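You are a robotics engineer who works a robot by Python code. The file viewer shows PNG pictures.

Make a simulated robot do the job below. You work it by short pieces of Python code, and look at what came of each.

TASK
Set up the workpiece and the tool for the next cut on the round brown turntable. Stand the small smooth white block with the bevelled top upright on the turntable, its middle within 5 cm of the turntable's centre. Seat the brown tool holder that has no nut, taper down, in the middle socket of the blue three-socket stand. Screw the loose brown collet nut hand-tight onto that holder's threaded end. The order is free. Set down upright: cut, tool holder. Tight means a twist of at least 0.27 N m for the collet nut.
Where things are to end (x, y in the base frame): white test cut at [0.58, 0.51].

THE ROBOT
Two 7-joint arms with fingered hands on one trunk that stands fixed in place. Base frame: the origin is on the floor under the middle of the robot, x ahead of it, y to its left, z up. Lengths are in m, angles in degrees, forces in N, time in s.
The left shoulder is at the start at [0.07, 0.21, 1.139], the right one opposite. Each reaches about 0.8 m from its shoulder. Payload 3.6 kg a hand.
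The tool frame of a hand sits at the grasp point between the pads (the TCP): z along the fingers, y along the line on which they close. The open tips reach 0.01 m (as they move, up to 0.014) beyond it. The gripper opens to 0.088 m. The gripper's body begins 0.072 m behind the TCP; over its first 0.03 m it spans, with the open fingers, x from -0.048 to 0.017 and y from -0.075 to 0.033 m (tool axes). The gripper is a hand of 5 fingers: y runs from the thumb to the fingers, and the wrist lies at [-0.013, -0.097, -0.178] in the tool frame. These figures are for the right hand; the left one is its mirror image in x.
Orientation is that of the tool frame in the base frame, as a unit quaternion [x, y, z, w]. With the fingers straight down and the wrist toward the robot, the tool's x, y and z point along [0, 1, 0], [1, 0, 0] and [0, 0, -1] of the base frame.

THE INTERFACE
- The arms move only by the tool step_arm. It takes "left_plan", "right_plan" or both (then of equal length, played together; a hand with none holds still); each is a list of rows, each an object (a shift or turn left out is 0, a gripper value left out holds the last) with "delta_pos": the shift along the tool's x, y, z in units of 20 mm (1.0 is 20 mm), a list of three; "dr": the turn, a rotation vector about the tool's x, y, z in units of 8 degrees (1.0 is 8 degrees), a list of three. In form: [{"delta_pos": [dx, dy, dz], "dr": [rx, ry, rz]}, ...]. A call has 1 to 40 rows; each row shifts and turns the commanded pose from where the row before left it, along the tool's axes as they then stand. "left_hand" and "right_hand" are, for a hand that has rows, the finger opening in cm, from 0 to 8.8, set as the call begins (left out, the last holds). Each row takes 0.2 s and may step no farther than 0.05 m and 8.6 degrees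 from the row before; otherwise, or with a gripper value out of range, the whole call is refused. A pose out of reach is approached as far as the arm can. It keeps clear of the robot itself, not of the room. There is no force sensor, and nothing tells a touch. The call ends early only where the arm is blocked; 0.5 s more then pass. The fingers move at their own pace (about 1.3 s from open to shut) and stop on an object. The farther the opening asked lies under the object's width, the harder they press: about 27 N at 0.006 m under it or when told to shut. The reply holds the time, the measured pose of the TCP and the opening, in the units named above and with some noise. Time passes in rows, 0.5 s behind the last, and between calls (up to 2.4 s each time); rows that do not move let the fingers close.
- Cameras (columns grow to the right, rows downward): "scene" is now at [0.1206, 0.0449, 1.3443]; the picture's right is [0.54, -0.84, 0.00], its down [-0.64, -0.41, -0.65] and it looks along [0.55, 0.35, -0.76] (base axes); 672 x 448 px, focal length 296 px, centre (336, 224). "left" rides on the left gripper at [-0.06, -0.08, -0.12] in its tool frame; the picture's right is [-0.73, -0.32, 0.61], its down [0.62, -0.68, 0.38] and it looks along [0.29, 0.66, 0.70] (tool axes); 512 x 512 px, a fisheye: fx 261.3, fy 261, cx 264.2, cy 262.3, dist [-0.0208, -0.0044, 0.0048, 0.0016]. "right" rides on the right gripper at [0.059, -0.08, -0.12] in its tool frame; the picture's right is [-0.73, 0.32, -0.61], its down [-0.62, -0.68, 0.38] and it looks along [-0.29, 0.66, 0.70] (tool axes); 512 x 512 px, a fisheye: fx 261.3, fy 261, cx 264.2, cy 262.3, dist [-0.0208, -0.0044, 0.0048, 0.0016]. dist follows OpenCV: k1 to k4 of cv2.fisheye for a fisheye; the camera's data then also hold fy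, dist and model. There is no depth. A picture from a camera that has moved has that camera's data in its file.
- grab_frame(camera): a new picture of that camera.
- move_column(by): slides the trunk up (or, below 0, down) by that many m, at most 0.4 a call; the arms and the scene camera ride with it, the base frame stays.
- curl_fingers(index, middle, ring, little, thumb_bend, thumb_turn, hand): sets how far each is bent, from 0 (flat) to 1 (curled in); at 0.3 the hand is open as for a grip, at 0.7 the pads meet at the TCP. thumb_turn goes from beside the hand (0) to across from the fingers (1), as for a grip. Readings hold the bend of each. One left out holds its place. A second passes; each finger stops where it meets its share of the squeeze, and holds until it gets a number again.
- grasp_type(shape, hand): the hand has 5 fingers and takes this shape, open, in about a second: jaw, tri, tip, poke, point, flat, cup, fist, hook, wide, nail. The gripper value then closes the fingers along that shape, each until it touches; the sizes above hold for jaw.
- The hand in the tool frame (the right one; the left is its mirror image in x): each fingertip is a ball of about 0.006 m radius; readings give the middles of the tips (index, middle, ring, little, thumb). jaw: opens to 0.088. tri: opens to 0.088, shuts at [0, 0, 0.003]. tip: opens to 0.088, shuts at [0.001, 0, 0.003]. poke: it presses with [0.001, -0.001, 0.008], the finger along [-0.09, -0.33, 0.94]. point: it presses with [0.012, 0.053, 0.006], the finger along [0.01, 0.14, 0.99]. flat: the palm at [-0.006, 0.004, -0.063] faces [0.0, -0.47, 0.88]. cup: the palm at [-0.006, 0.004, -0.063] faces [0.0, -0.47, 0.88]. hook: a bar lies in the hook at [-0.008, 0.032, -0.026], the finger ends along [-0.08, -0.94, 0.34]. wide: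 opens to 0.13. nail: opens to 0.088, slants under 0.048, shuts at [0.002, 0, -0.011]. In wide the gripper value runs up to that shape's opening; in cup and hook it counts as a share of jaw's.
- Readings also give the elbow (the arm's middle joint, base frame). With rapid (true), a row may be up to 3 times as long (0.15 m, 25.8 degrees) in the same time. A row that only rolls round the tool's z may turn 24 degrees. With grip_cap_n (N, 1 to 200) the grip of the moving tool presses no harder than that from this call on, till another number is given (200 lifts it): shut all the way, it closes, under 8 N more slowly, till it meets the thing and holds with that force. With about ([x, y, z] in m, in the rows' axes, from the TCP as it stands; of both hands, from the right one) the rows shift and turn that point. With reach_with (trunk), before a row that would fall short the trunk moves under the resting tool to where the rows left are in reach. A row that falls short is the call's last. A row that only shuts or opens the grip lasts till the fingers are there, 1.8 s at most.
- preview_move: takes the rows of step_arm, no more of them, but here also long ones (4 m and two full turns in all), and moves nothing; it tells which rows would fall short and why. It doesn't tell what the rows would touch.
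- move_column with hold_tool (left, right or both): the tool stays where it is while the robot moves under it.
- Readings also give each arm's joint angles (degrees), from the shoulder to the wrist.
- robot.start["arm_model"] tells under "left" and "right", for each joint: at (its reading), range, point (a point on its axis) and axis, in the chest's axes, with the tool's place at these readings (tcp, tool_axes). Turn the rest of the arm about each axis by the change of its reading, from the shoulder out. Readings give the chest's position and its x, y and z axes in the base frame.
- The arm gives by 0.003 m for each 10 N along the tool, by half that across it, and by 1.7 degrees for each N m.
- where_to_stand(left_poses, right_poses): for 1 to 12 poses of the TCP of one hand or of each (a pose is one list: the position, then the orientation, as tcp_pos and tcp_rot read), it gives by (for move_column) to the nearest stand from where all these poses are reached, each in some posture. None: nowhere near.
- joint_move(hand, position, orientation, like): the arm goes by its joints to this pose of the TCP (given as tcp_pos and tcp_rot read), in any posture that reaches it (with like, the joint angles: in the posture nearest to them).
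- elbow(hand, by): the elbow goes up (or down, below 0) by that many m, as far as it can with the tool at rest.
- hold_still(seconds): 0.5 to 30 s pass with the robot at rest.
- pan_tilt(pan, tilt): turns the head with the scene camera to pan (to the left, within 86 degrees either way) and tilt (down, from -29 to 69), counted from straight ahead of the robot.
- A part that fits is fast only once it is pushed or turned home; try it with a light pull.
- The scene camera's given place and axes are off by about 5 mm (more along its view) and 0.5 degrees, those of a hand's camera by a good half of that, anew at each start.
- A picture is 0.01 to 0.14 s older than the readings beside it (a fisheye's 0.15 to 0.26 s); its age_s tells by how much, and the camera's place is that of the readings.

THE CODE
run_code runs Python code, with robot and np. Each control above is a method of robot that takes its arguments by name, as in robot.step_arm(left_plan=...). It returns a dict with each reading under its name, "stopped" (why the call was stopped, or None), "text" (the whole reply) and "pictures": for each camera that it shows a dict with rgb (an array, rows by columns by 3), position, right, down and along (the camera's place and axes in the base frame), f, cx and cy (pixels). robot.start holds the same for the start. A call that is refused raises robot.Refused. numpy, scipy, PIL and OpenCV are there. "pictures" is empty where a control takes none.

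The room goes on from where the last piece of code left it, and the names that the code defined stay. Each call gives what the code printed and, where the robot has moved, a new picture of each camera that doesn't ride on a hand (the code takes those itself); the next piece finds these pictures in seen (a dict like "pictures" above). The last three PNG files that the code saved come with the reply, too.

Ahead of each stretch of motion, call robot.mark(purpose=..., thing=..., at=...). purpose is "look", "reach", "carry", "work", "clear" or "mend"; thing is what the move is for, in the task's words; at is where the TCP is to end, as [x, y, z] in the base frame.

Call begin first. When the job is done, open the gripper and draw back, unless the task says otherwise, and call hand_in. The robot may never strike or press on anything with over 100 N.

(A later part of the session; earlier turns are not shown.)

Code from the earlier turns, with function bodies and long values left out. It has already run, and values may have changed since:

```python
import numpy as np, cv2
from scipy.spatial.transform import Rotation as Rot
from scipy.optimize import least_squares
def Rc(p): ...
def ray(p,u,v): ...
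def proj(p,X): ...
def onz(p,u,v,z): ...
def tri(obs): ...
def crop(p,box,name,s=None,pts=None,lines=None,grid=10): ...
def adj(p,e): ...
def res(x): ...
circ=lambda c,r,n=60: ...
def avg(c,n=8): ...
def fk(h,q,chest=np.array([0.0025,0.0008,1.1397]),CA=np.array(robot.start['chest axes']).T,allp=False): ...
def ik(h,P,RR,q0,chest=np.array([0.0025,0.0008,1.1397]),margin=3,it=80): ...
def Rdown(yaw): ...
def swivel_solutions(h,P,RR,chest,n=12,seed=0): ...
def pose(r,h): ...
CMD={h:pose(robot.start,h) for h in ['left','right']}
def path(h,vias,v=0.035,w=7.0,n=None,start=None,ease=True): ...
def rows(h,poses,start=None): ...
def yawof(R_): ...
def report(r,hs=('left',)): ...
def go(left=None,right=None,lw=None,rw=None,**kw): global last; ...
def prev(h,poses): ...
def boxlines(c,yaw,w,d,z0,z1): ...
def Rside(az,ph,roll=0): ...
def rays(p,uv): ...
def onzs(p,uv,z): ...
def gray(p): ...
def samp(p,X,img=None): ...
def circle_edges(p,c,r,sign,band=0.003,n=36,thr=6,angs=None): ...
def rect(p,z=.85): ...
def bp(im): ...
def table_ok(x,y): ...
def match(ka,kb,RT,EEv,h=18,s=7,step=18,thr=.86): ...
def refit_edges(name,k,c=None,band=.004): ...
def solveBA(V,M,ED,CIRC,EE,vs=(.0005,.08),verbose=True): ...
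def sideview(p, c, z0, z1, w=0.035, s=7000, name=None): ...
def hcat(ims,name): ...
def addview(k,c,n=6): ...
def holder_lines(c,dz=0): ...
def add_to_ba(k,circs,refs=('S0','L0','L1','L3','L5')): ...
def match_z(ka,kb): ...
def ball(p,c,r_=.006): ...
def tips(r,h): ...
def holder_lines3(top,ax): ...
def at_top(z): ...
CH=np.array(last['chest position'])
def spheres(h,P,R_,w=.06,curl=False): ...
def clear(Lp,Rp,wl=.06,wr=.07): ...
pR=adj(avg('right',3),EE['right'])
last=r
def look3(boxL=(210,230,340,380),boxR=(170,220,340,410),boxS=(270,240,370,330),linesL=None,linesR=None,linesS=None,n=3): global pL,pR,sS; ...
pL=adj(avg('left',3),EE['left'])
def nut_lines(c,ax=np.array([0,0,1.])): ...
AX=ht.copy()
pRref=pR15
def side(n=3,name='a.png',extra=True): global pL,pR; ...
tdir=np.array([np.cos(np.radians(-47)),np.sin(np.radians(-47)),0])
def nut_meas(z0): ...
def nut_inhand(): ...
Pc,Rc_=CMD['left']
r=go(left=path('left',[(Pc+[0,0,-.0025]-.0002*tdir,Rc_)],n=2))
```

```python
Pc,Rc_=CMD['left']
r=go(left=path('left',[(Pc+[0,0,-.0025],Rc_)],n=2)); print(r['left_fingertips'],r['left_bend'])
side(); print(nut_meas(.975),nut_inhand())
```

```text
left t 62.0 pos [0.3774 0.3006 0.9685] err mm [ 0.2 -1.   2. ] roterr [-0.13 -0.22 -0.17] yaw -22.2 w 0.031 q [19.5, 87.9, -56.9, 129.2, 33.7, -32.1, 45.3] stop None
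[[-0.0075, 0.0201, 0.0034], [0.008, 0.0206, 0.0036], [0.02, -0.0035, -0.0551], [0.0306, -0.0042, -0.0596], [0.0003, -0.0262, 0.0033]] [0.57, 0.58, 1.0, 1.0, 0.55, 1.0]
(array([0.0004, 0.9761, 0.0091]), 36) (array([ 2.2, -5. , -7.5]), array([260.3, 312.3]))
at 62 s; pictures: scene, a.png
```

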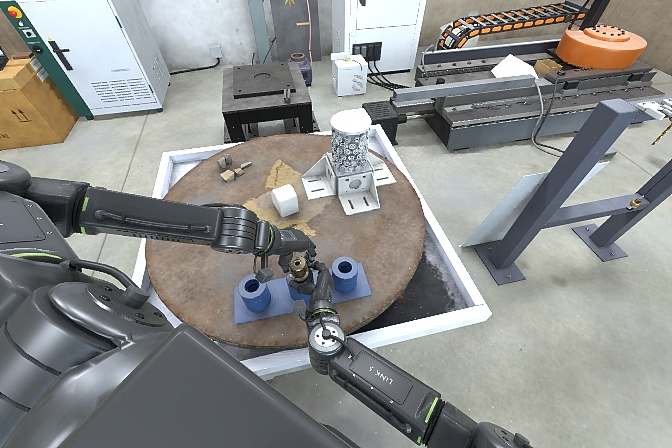

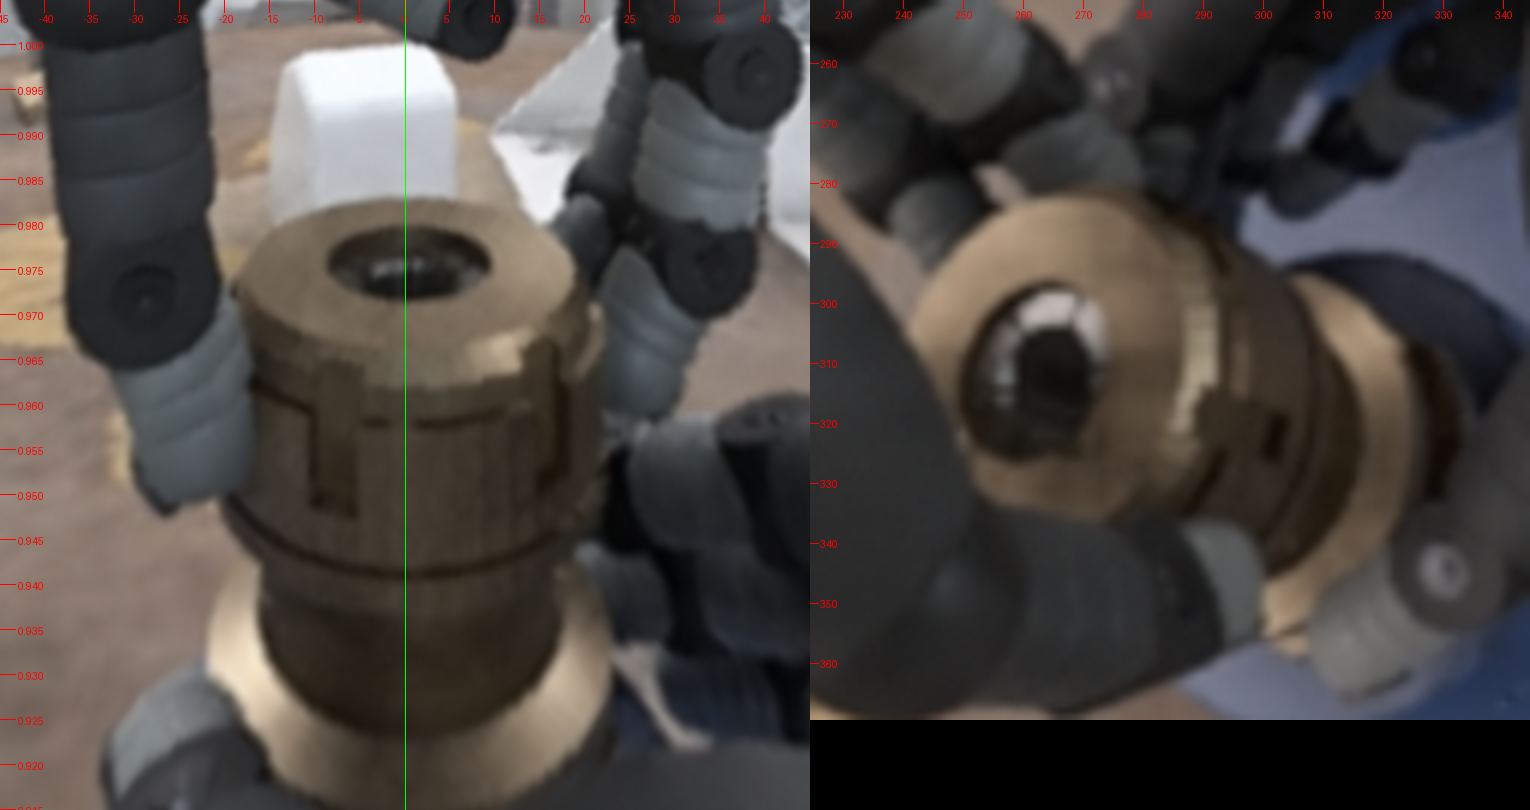

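```python
Pc,Rc_=CMD['left']
nin=np.array([0,-.003,0])
CAX=Pc+Rc_@nin; print(CAX)
def turn(y0,y1,z0,z1,step=7.5,nin=nin,cax=None,ease=True):
    cax=CAX if cax is None else cax
    n=int(np.ceil(abs(y1-y0)/step))+(1 if ease else 0); wt=np.ones(n)
    if ease and n>3: wt[[0,-1]]=.5
    s=np.cumsum(wt)/wt.sum(); out=[]
    for t in s:
        R_=Rdown(y0+(y1-y0)*t); out.append((np.array([cax[0],cax[1],z0+(z1-z0)*t])-R_@nin,R_))
    return out
pl=turn(-22,-200,CAX[2],CAX[2]-.0007)
r=prev('left',pl)
print([ (round(yawof(b[1])),clear(b,CMD['right'],wl=.04,wr=.04)[0]) for b in pl[::2]])
q=last['left_joint angles']
for P_,R_ in pl[::2]:
    q,e=ik('left',P_,R_,q,CH); print(round(yawof(R_)),q.round(0),fk('left',q,CH,allp=True)[2][[3,5]].round(2).tolist(),round(e,4))
```

```text
[0.3744 0.3027 0.9665]
every row is in reach
left fingertips at the last pose, as now bent (base frame): [[0.355, 0.317, 0.964], [0.349, 0.303, 0.964], [0.367, 0.282, 1.022], [0.365, 0.272, 1.026], [0.395, 0.294, 0.964]]
[(-26, np.float64(0.0)), (-41, np.float64(0.002)), (-55, np.float64(0.0)), (-70, np.float64(0.002)), (-85, np.float64(0.008)), (-100, np.float64(0.009)), (-115, np.float64(0.013)), (-130, np.float64(0.009)), (-144, np.float64(0.007)), (-159, np.float64(0.009)), (-174, np.float64(0.007)), (171, np.float64(0.009)), (160, np.float64(0.006))]
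-26 [ 20.  88. -57. 127.  40. -30.  37.] [[0.1, 0.52, 1.29], [0.3, 0.35, 1.14]] 0.0001
-41 [ 23.  87. -58. 123.  68. -26.  -1.] [[0.1, 0.52, 1.29], [0.31, 0.37, 1.14]] 0.0
-55 [ 25.  85. -57. 118.  93. -31. -37.] [[0.11, 0.51, 1.28], [0.33, 0.39, 1.14]] 0.0
-70 [ 27.  82. -56. 112. 105. -42. -59.] [[0.12, 0.51, 1.27], [0.35, 0.4, 1.14]] 0.0
-85 [ 29.  78. -55. 108. 109. -54. -74.] [[0.13, 0.51, 1.25], [0.38, 0.4, 1.14]] 0.0
-100 [ 33.  73. -54. 103. 110. -67. -86.] [[0.14, 0.5, 1.23], [0.4, 0.39, 1.14]] 0.0001
-115 [ 36.  69. -55.  99. 108. -78. -96.] [[0.16, 0.49, 1.22], [0.43, 0.38, 1.14]] 0.0
-130 [  63.   68.  -88.   97.  114.  -78. -109.] [[0.2, 0.48, 1.25], [0.44, 0.37, 1.14]] 0.0002
-144 [  83.   62. -113.   95.  119.  -78. -122.] [[0.23, 0.47, 1.29], [0.46, 0.35, 1.14]] 0.0
-159 [  93.   56. -128.   95.  121.  -78. -134.] [[0.26, 0.45, 1.31], [0.47, 0.32, 1.14]] 0.0001
-174 [  99.   50. -136.   96.  120.  -78. -144.] [[0.29, 0.43, 1.33], [0.47, 0.3, 1.14]] 0.0
171 [ 102.   45. -141.   98.  116.  -78. -152.] [[0.3, 0.41, 1.34], [0.47, 0.28, 1.14]] 0.0
160 [ 103.   42. -143.  100.  112.  -78. -158.] [[0.31, 0.4, 1.35], [0.46, 0.26, 1.14]] 0.0001
at 62 s; pictures: scene
```

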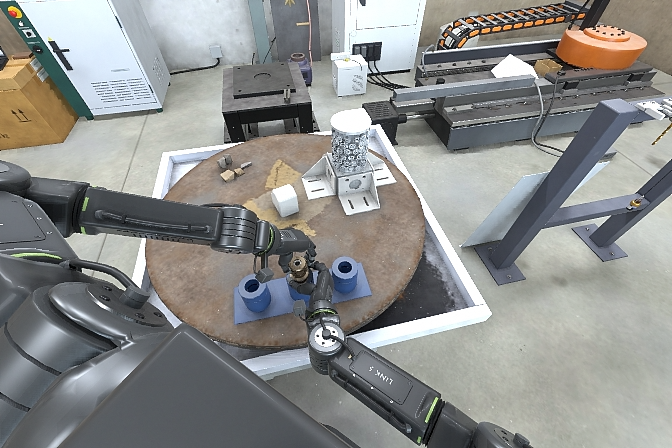

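```python
robot.mark(purpose='work',thing='brown collet nut (screw on)',at=CAX.tolist())
pl=turn(-22,-112,CAX[2],CAX[2]-.0003)
r=go(left=pl); print(r['left_fingertips'],r['left_bend'],r['right_fingertips'])
side(); print(nut_meas(.975),nut_inhand())
```

```text
left t 65.0 pos [0.3718 0.301  0.9685] err mm [-1.5  1.1  2.3] roterr [0.25 0.07 0.21] yaw -111.8 w 0.0312 q [36.5, 70.4, -56.1, 101.6, 108.3, -75.3, -93.1] stop None
[[-0.0076, 0.0196, 0.0031], [0.008, 0.0206, 0.0036], [0.02, -0.0035, -0.0551], [0.0306, -0.0042, -0.0596], [0.0, -0.0274, 0.0016]] [0.58, 0.58, 1.0, 1.0, 0.55, 1.0] [[0.0039, 0.0225, 0.0025], [-0.0102, 0.0286, 0.0042], [-0.0233, 0.04, 0.0005], [-0.0367, 0.0398, -0.0123], [0.0013, -0.0271, 0.0029]]
(array([0.005 , 0.974 , 0.0093]), 20) (array([ 3.8, -4.5, -7.5]), array([259. , 312.5]))
at 65 s; pictures: scene, a.png
```

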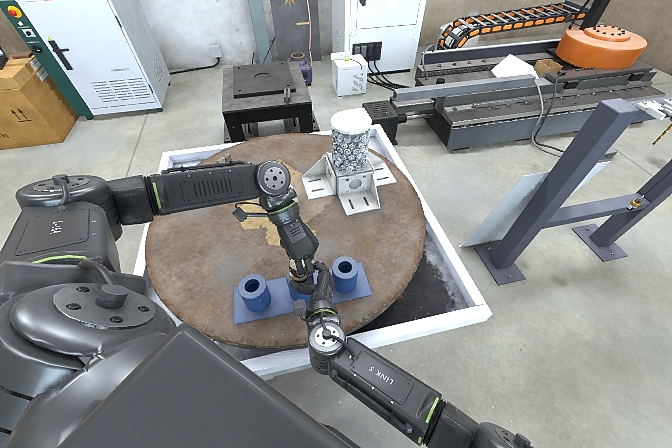

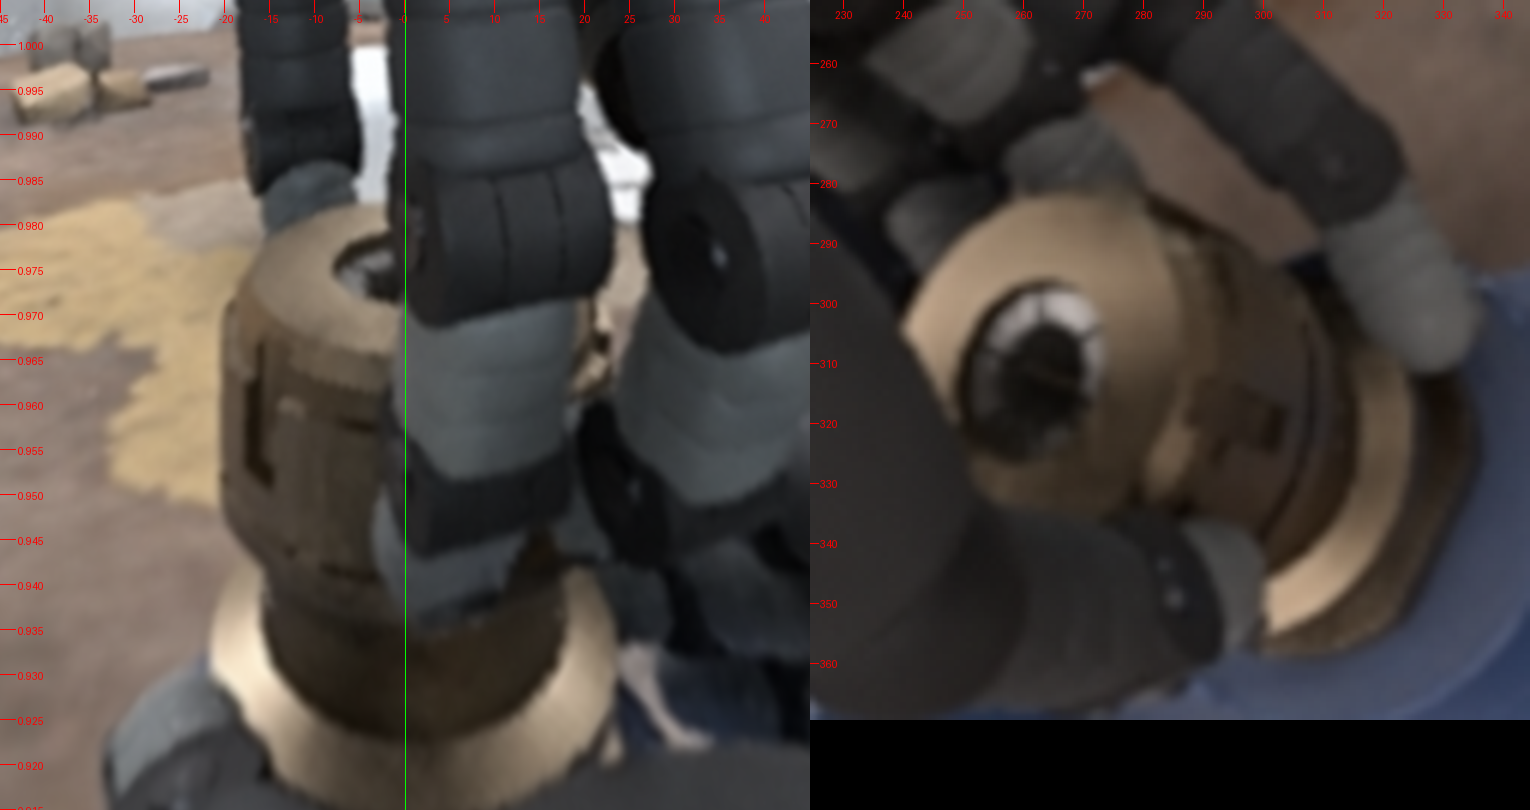

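```python
pl=turn(-112,-197,CAX[2]-.0003,CAX[2]-.0008,step=6.5)
r=go(left=pl); print(r['left_fingertips'],r['left_bend'],r['right_fingertips'])
side(); print(nut_meas(.975),nut_inhand())
```

```text
left t 68.5 pos [0.3723 0.3034 0.9687] err mm [ 0.8 -0.2  3. ] roterr [ 0.14 -0.18  0.33] yaw 163.3 w 0.0305 q [102.1, 44.5, -140.7, 100.8, 112.0, -79.5, -154.3] stop None
[[-0.0076, 0.0196, 0.0031], [0.0073, 0.0195, 0.0031], [0.02, -0.0035, -0.0551], [0.0306, -0.0042, -0.0596], [0.0, -0.0261, 0.0034]] [0.58, 0.58, 1.0, 1.0, 0.54, 1.0] [[0.0039, 0.0225, 0.0025], [-0.0102, 0.0286, 0.0042], [-0.0233, 0.04, 0.0005], [-0.0367, 0.0398, -0.0123], [0.0013, -0.0271, 0.0029]]
(array([0.0008, 0.9752, 0.0091]), 25) (array([ 0.6, -2.5, -7.5]), array([259.1, 310.6]))
at 68 s; pictures: scene, a.png
```

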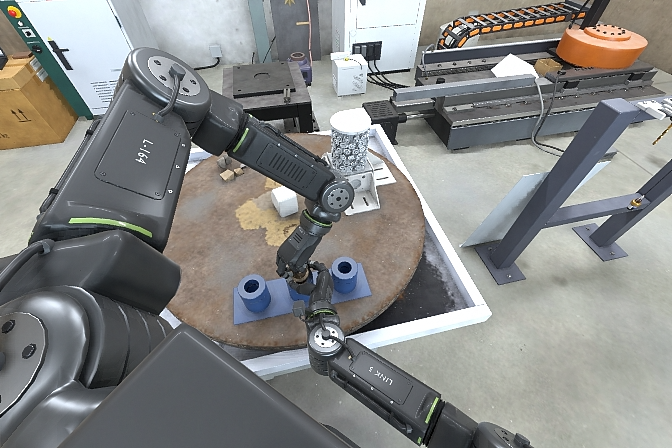

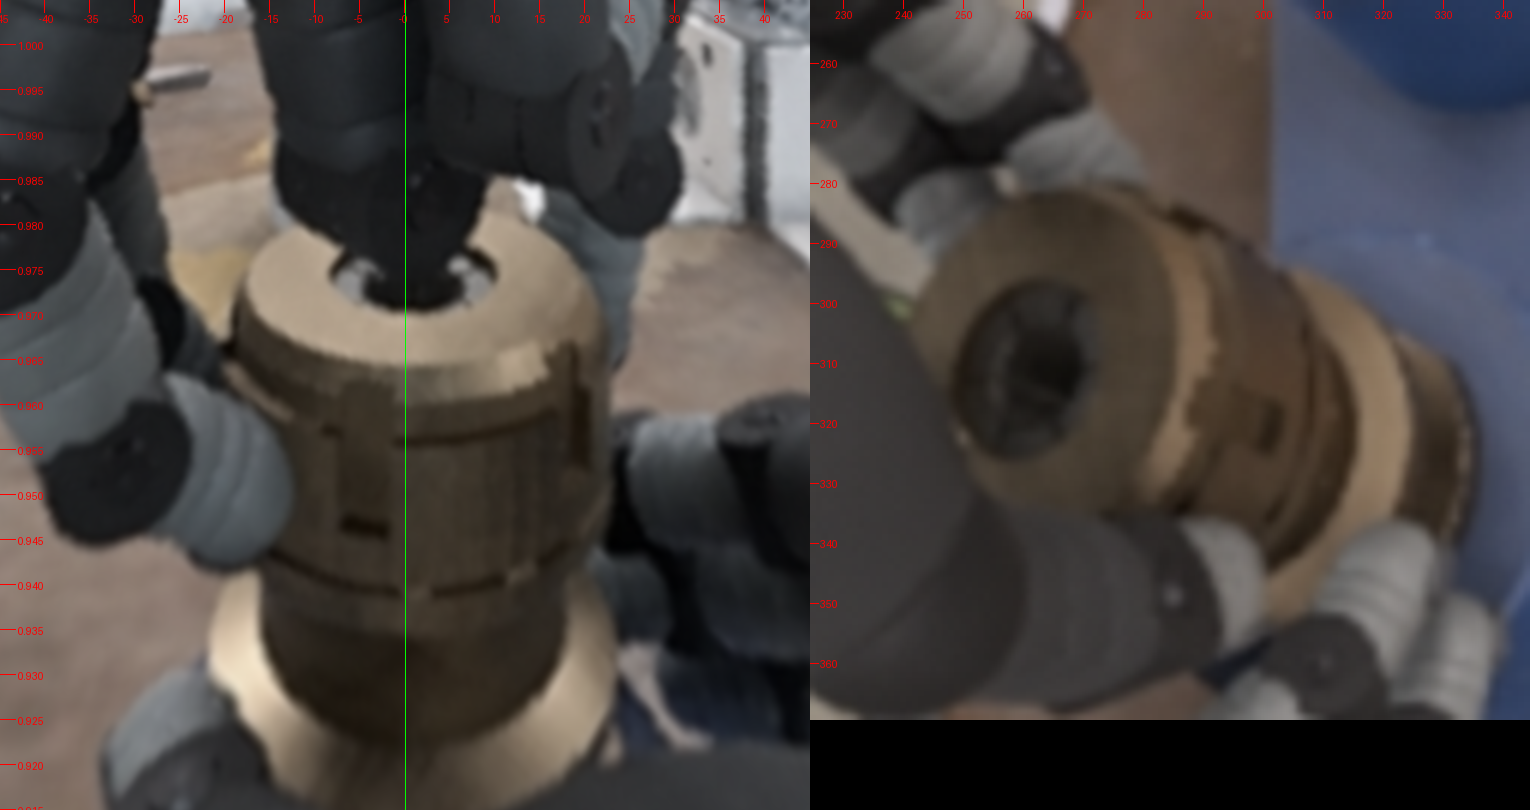

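```python
zc=CAX[2]
pl0=path('left',[(np.array([CAX[0],CAX[1],zc+.003])-Rdown(-197)@(nin*.4),Rdown(-197))],n=3)
back=turn(-197,-22,zc+.005,zc+.005,step=8,nin=np.zeros(3))
back[-2]=(back[-2][0]+[0,0,-.001],back[-2][1]); back[-1]=(np.array([CAX[0],CAX[1],zc+.0022])-Rdown(-22)@(nin*.7),Rdown(-22))
pv=robot.preview_move(left_plan=rows('left',pl0+back)); print(pv['text'][:300])
assert 'every row is in reach' in pv['text']
robot.mark(purpose='work',thing='brown collet nut (swing back for a fresh grip)',at=back[-1][0].tolist())
r=go(left=pl0,lw=5.2); print(r['left_fingertips'])
side(name='b.png')
print(nut_meas(.975))
```

```text
every row is in reach
left fingertips at the last pose, as now bent (base frame): [[0.39, 0.287, 0.967], [0.397, 0.3, 0.967], [0.38, 0.322, 1.025], [0.383, 0.332, 1.029], [0.352, 0.311, 0.967]]
left t 69.7 pos [0.3723 0.3019 0.9703] err mm [-0.9 -1.1  0.8] roterr [0.18 0.14 0.17] yaw 163.2 w 0.053 q [102.2, 44.3, -140.4, 100.8, 112.3, -79.8, -154.4] stop None
[[-0.0067, 0.0334, 0.0038], [0.0071, 0.0308, 0.0025], [0.02, -0.0053, -0.0514], [0.0305, -0.007, -0.0548], [0.0, -0.0333, 0.0028]]
(array([0.0005, 0.9752, 0.0089]), 27)
at 70 s; pictures: scene, b.png
```

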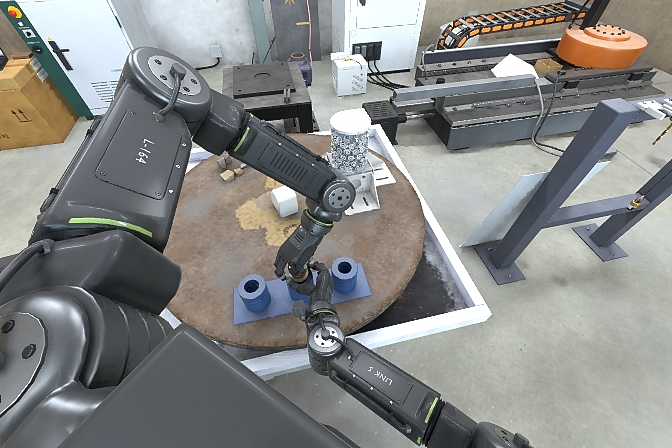

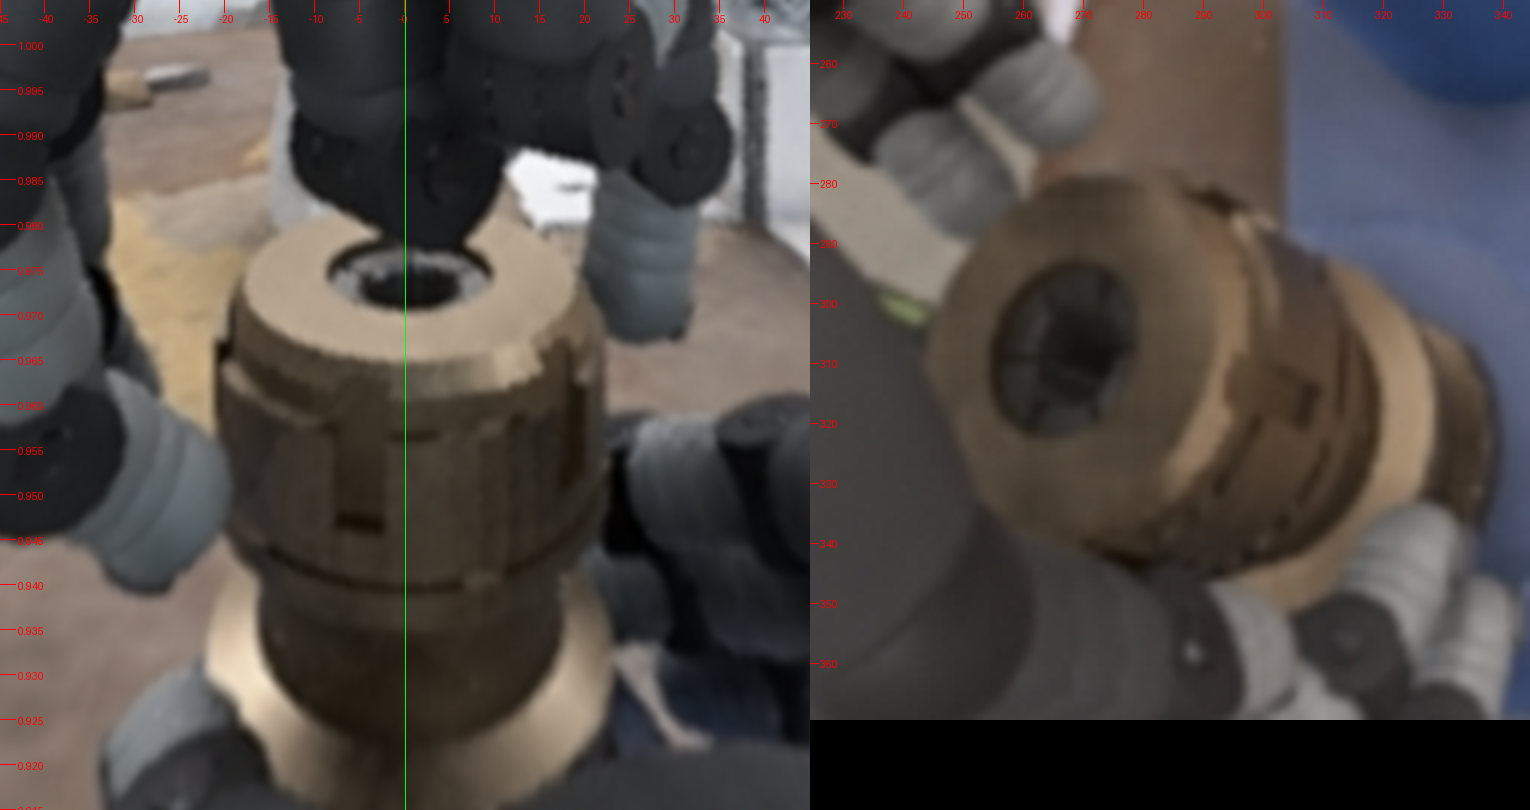

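```python
r=go(left=back)
side(name='a.png'); print(nut_meas(.975))
P,R_=pose(r,'left')
c=onz(pL,*nut_inhand()[1],P[2]+.0055); print(nut_inhand())
```

```text
left t 74.8 pos [0.3772 0.3024 0.9705] err mm [0.9 0.5 1.8] roterr [-0.03 -0.16 -0.17] yaw -22.2 w 0.0525 q [83.6, 88.3, -122.0, 129.5, 31.7, -31.1, 48.7] stop None
(array([0.0005, 0.9751, 0.009 ]), 35)
(array([-1. , -4.7, -7.5]), array([262.4, 309.4]))
at 75 s; pictures: scene, a.png
```

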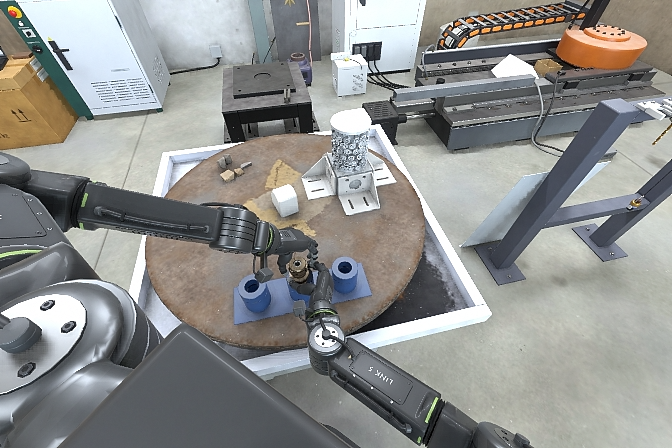

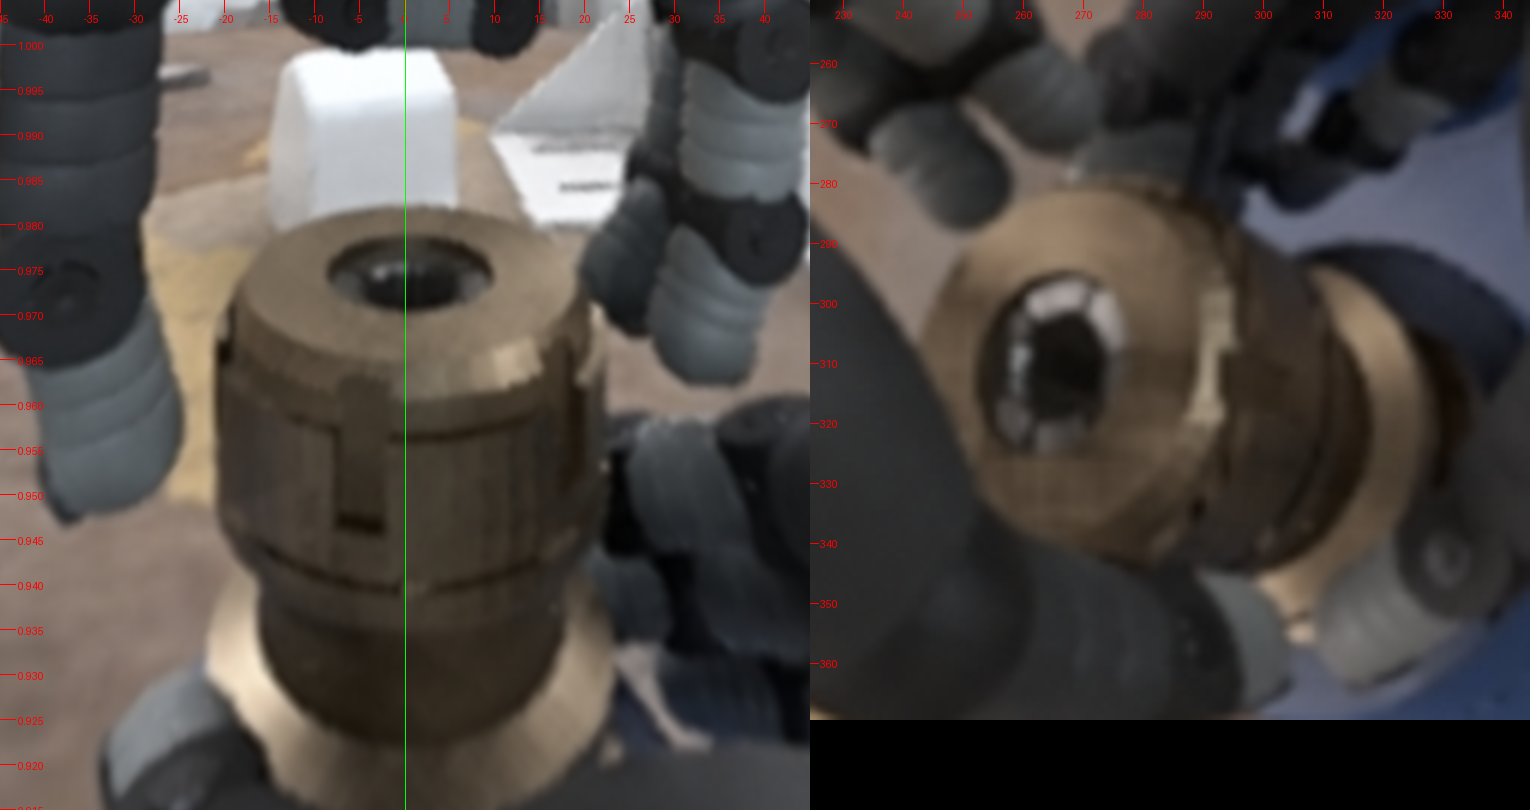

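```python
def cam_rot(ref,cur,region=None):
    a=gray(ref).astype(np.uint8); b=gray(cur); b=(b*(gray(ref)[100:200,330:500].mean()/b[100:200,330:500].mean())).clip(0,255).astype(np.uint8)
    m=np.zeros_like(a); cv2.circle(m,(264,262),275,255,-1)
    pts=cv2.goodFeaturesToTrack(a,600,.01,5,mask=m).reshape(-1,2)
    d=rays(ref,pts); X=onzs(ref,pts,.84); far=(d[:,2]>-.02)|(np.linalg.norm(X[:,:2]-[.58,.51],axis=1)>.85); pts=pts[far]
    p2,st,er=cv2.calcOpticalFlowPyrLK(a,b,pts.astype(np.float32),None,winSize=(15,15),maxLevel=2)
    ok=(st.ravel()==1)&(er.ravel()<8)&(np.linalg.norm(p2-pts,axis=1)<12)
    d1=rays(ref,pts[ok]); d2=rays(ref,p2[ok]); keep=np.ones(len(d1),bool)
    for thr in [.02,.006,.002,.001]:
        Rr_=Rot.align_vectors(d1[keep],d2[keep])[0]; e=np.linalg.norm(Rr_.apply(d2)-d1,axis=1); keep=e<max(thr,np.median(e)*1.2)
    return np.degrees(Rr_.as_rotvec()).round(3),int(keep.sum())
print('right cam vs first',cam_rot(pRref,pR)); pR0=pR
robot.mark(purpose='work',thing='brown collet nut (screw on)',at=CAX.tolist())
z=zc+.0005
st=(np.array([CAX[0],CAX[1],z])-Rdown(-22)@nin,Rdown(-22))
r=go(left=[st]*4,lw=2.8,grip_cap_n=20); print(r['left_fingertips'],r['left_bend'])
side(name='b.png'); print(nut_meas(.975),nut_inhand(),cam_rot(pR0,pR))
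r=go(left=turn(-22,-97,z,z-.0005)); print(r['left_fingertips'],r['left_bend'],r['right_fingertips'])
side(name='a.png'); print(nut_inhand(),cam_rot(pR0,pR))
```

```text
right cam vs first (array([ 0.012,  0.006, -0.017]), 110)
left t 76.2 pos [0.3766 0.3012 0.9681] err mm [-0.6 -0.4  1.1] roterr [ 0.06 -0.1  -0.27] yaw -22.3 w 0.0312 q [83.3, 87.8, -122.1, 129.1, 31.4, -31.1, 49.1] stop None
[[-0.0084, 0.022, 0.0025], [0.0081, 0.0212, 0.0016], [0.0211, -0.0054, -0.0505], [0.0303, -0.0068, -0.0556], [-0.0007, -0.025, 0.0032]] [0.57, 0.57, 0.99, 1.0, 0.55, 1.0]
(array([0.0011, 0.9754, 0.009 ]), 35) (array([ 2.1, -3. , -7.5]), array([259.3, 308.3])) (array([ 0.018,  0.023, -0.018]), 147)
left t 79.0 pos [0.373  0.3006 0.9687] err mm [-1.   0.9  2.2] roterr [ 0.23 -0.01  0.12] yaw -96.9 w 0.0318 q [86.3, 76.1, -117.8, 105.6, 123.2, -51.3, -89.8] stop None
[[-0.0079, 0.019, 0.0028], [0.0071, 0.0208, 0.0027], [0.0219, -0.0038, -0.0555], [0.0311, -0.0034, -0.0605], [-0.0007, -0.025, 0.0032]] [0.57, 0.57, 1.0, 1.0, 0.55, 1.0] [[0.0039, 0.0225, 0.0025], [-0.0102, 0.0286, 0.0042], [-0.0233, 0.04, 0.0005], [-0.0367, 0.0398, -0.0123], [0.0033, -0.0279, 0.0031]]
(array([ 0.2, -1.7, -7.5]), array([259.2, 308.4])) (array([ 0.006, -0.015, -0.018]), 106)
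at 79 s; pictures: scene, b.png, a.png
```

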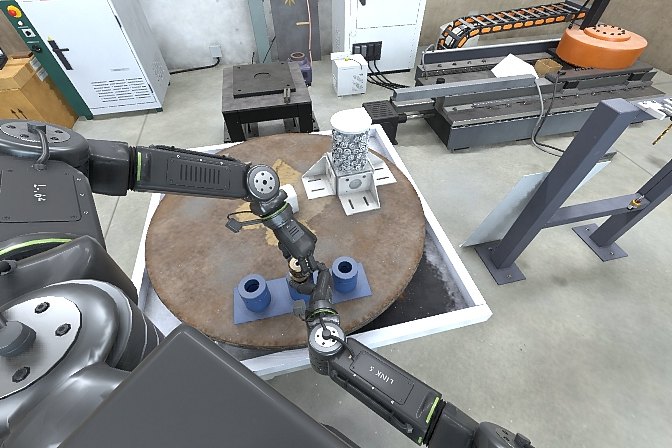

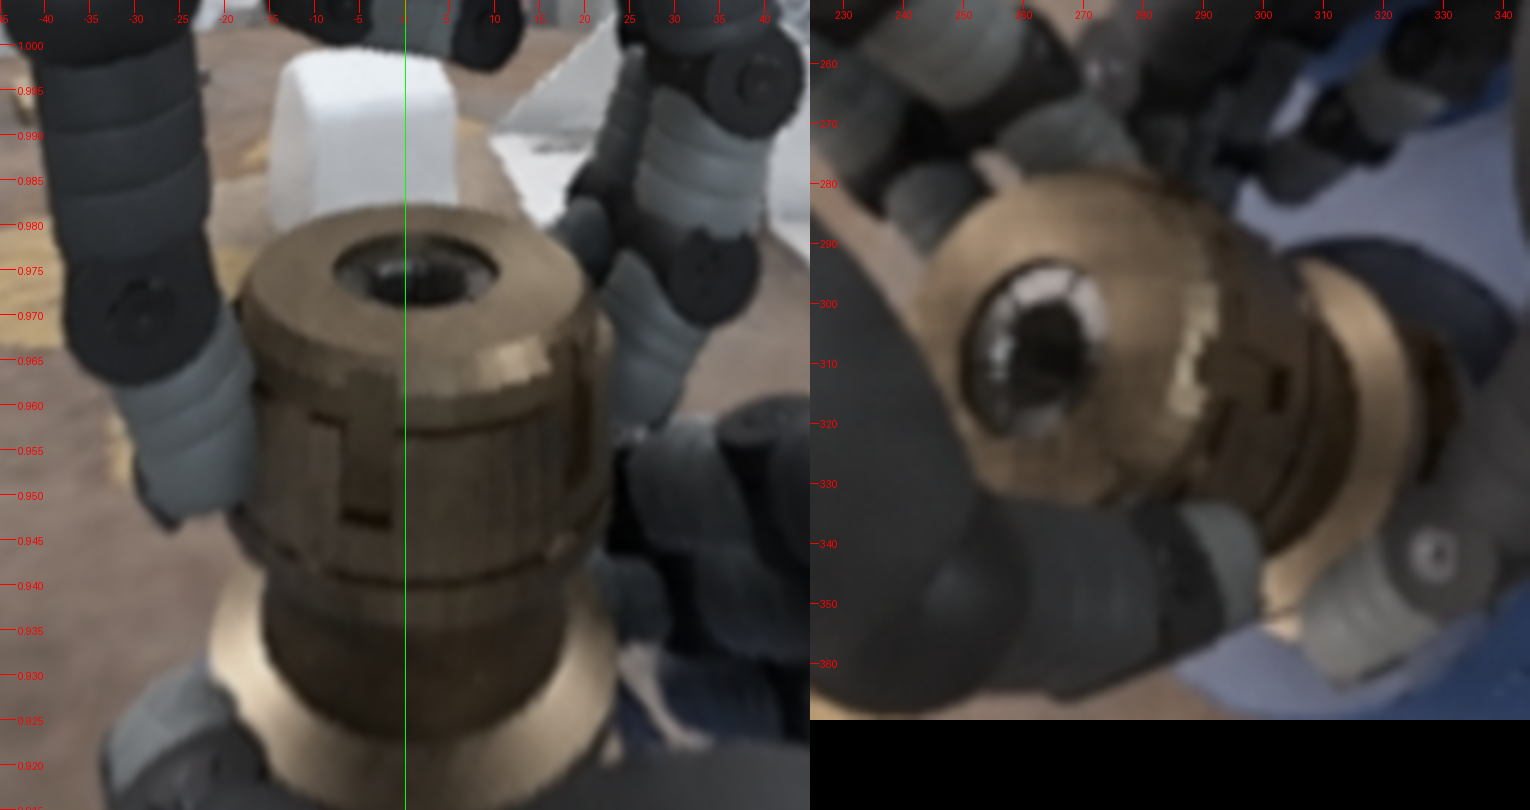

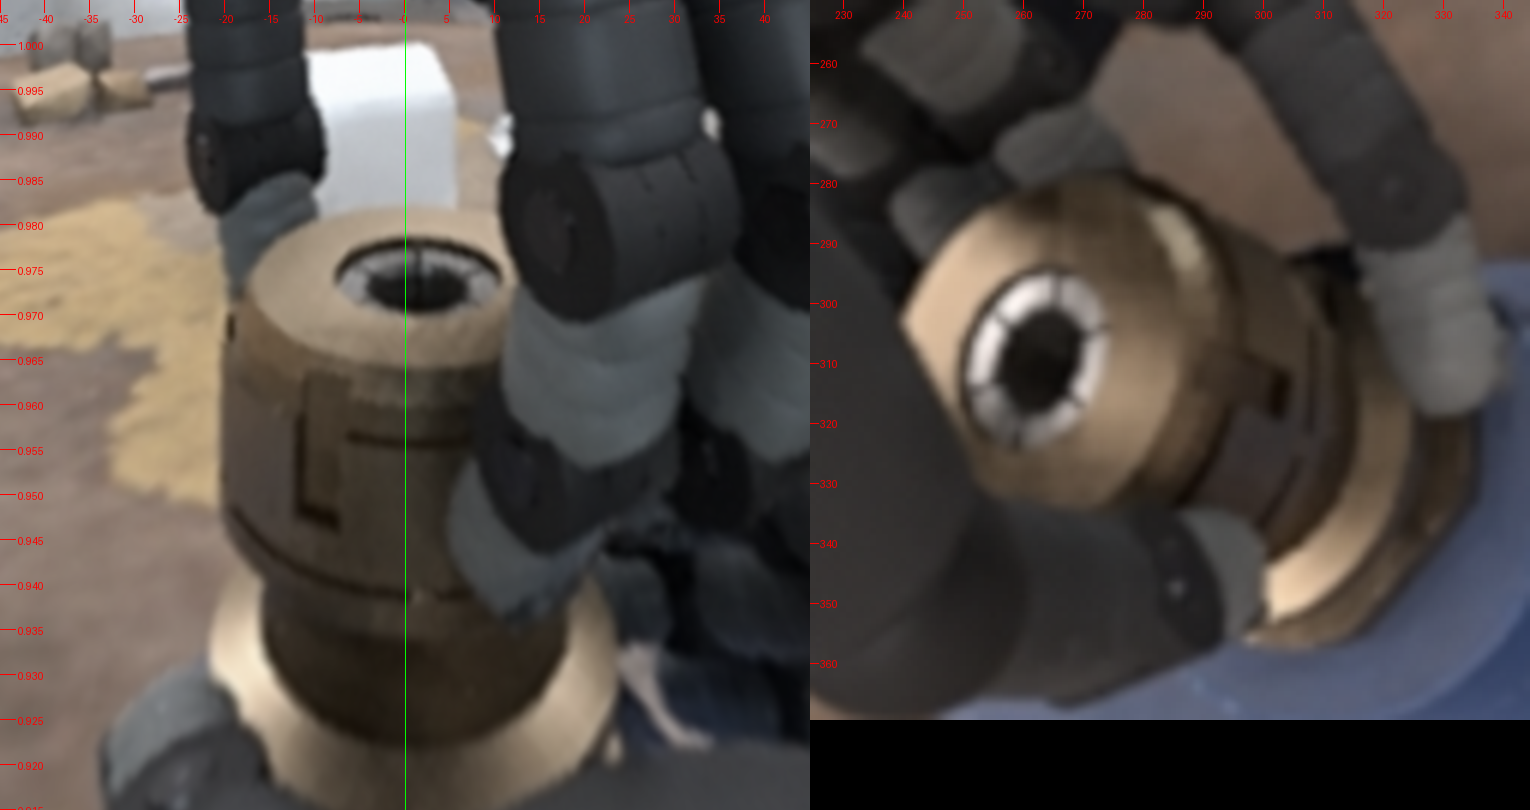

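```python
r=go(left=turn(-97,-197,z-.0005,z-.0011,step=7)); print(r['left_fingertips'],r['left_bend'],r['right_fingertips'])
side(name='a.png'); print(nut_meas(.9745),nut_inhand(),cam_rot(pR0,pR))
```

```text
left t 82.7 pos [0.3719 0.3039 0.9685] err mm [0.4 0.3 2.6] roterr [-0.02 -0.16  0.07] yaw 163.1 w 0.0313 q [100.3, 45.6, -138.1, 100.9, 110.3, -80.7, -153.8] stop None
[[-0.0083, 0.0212, 0.0027], [0.0071, 0.0208, 0.0027], [0.0219, -0.0038, -0.0555], [0.0311, -0.0034, -0.0605], [-0.0007, -0.025, 0.0032]] [0.57, 0.56, 1.0, 1.0, 0.55, 1.0] [[0.0048, 0.0216, 0.0034], [-0.0102, 0.0286, 0.0042], [-0.0233, 0.04, 0.0005], [-0.0367, 0.0398, -0.0123], [0.0022, -0.029, 0.002]]
(array([0.0008, 0.9745, 0.0089]), 26) (array([ 1.5, -0.7, -7.5]), array([259.5, 307.1])) (array([ 0.046, -0.012, -0.006]), 101)
at 83 s; pictures: scene, a.png
```

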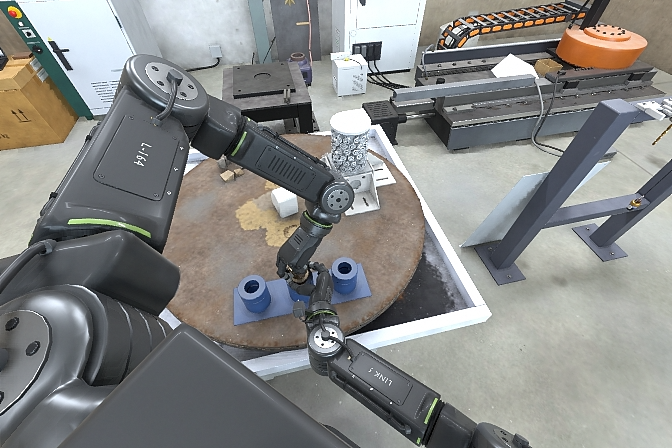

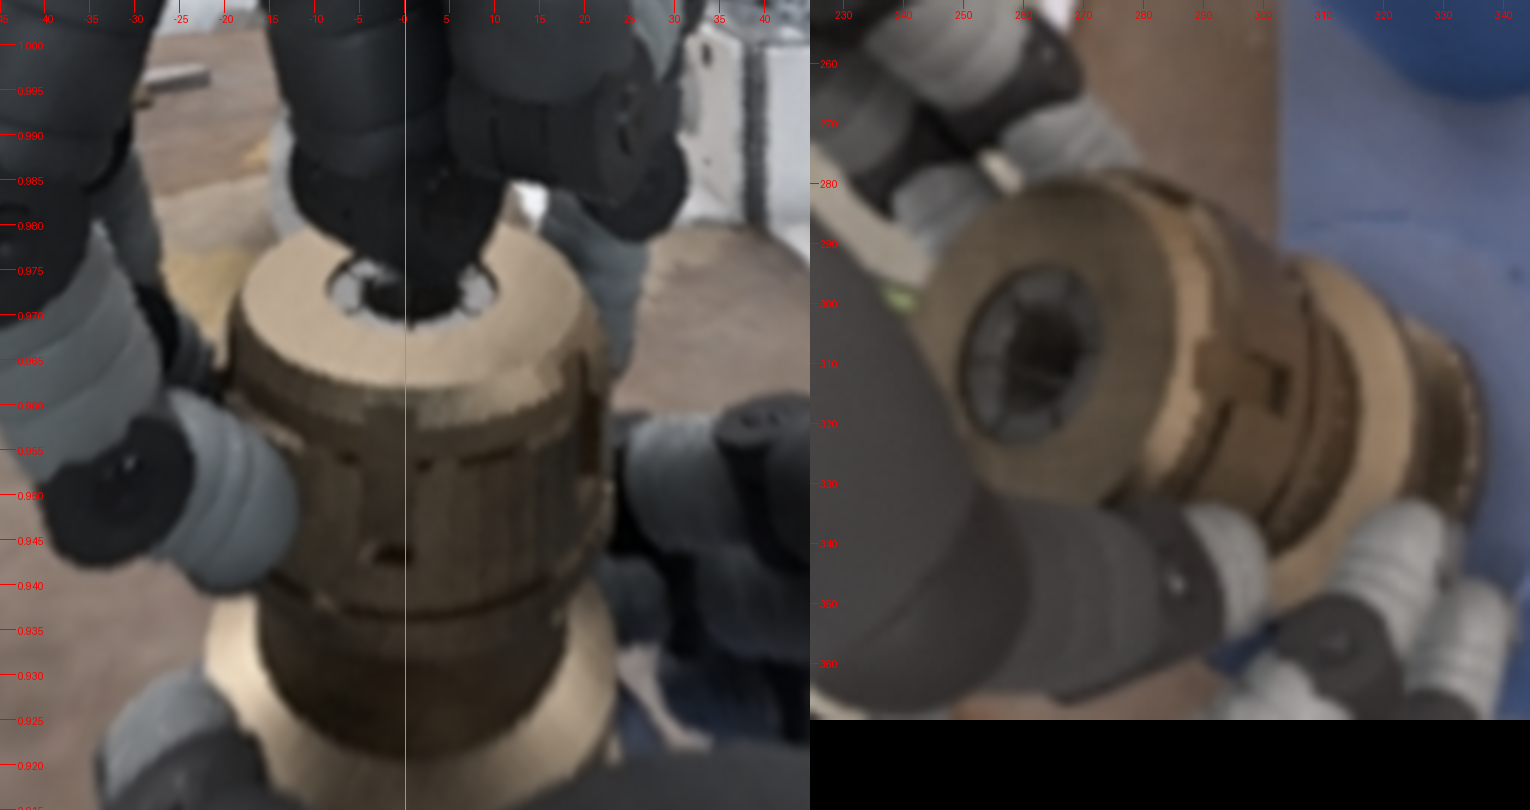

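```python
def regrip(y_from,y_to,zc):
    pl0=path('left',[(np.array([CAX[0],CAX[1],zc+.003])-Rdown(y_from)@(nin*.4),Rdown(y_from))],n=3)
    back=turn(y_from,y_to,zc+.005,zc+.005,step=8,nin=np.zeros(3))
    back[-2]=(back[-2][0]+[0,0,-.001],back[-2][1]); back[-1]=(np.array([CAX[0],CAX[1],zc+.0022])-Rdown(y_to)@(nin*.7),Rdown(y_to))
    robot.mark(purpose='work',thing='brown collet nut (swing back for a fresh grip)',at=back[-1][0].tolist())
    return go(left=pl0+back,lw=5.2)
zc=CAX[2]-.0006
r=regrip(-197,-22,zc)
side(name='b.png'); print(nut_meas(.9745),nut_inhand(),cam_rot(pR0,pR)); pR1=pR
```

```text
left t 88.4 pos [0.3755 0.2996 0.9686] err mm [-0.8 -2.3  0.5] roterr [-0.19  0.28 -0.17] yaw -22.2 w 0.0529 q [82.1, 87.8, -120.9, 129.3, 31.5, -31.1, 49.3] stop None
(array([0.0004, 0.9745, 0.0086]), 34) (array([ 3.2, -2.2, -7.5]), array([261.3, 310.3])) (array([ 0.029,  0.035, -0.017]), 133)
at 88 s; pictures: scene, b.png
```

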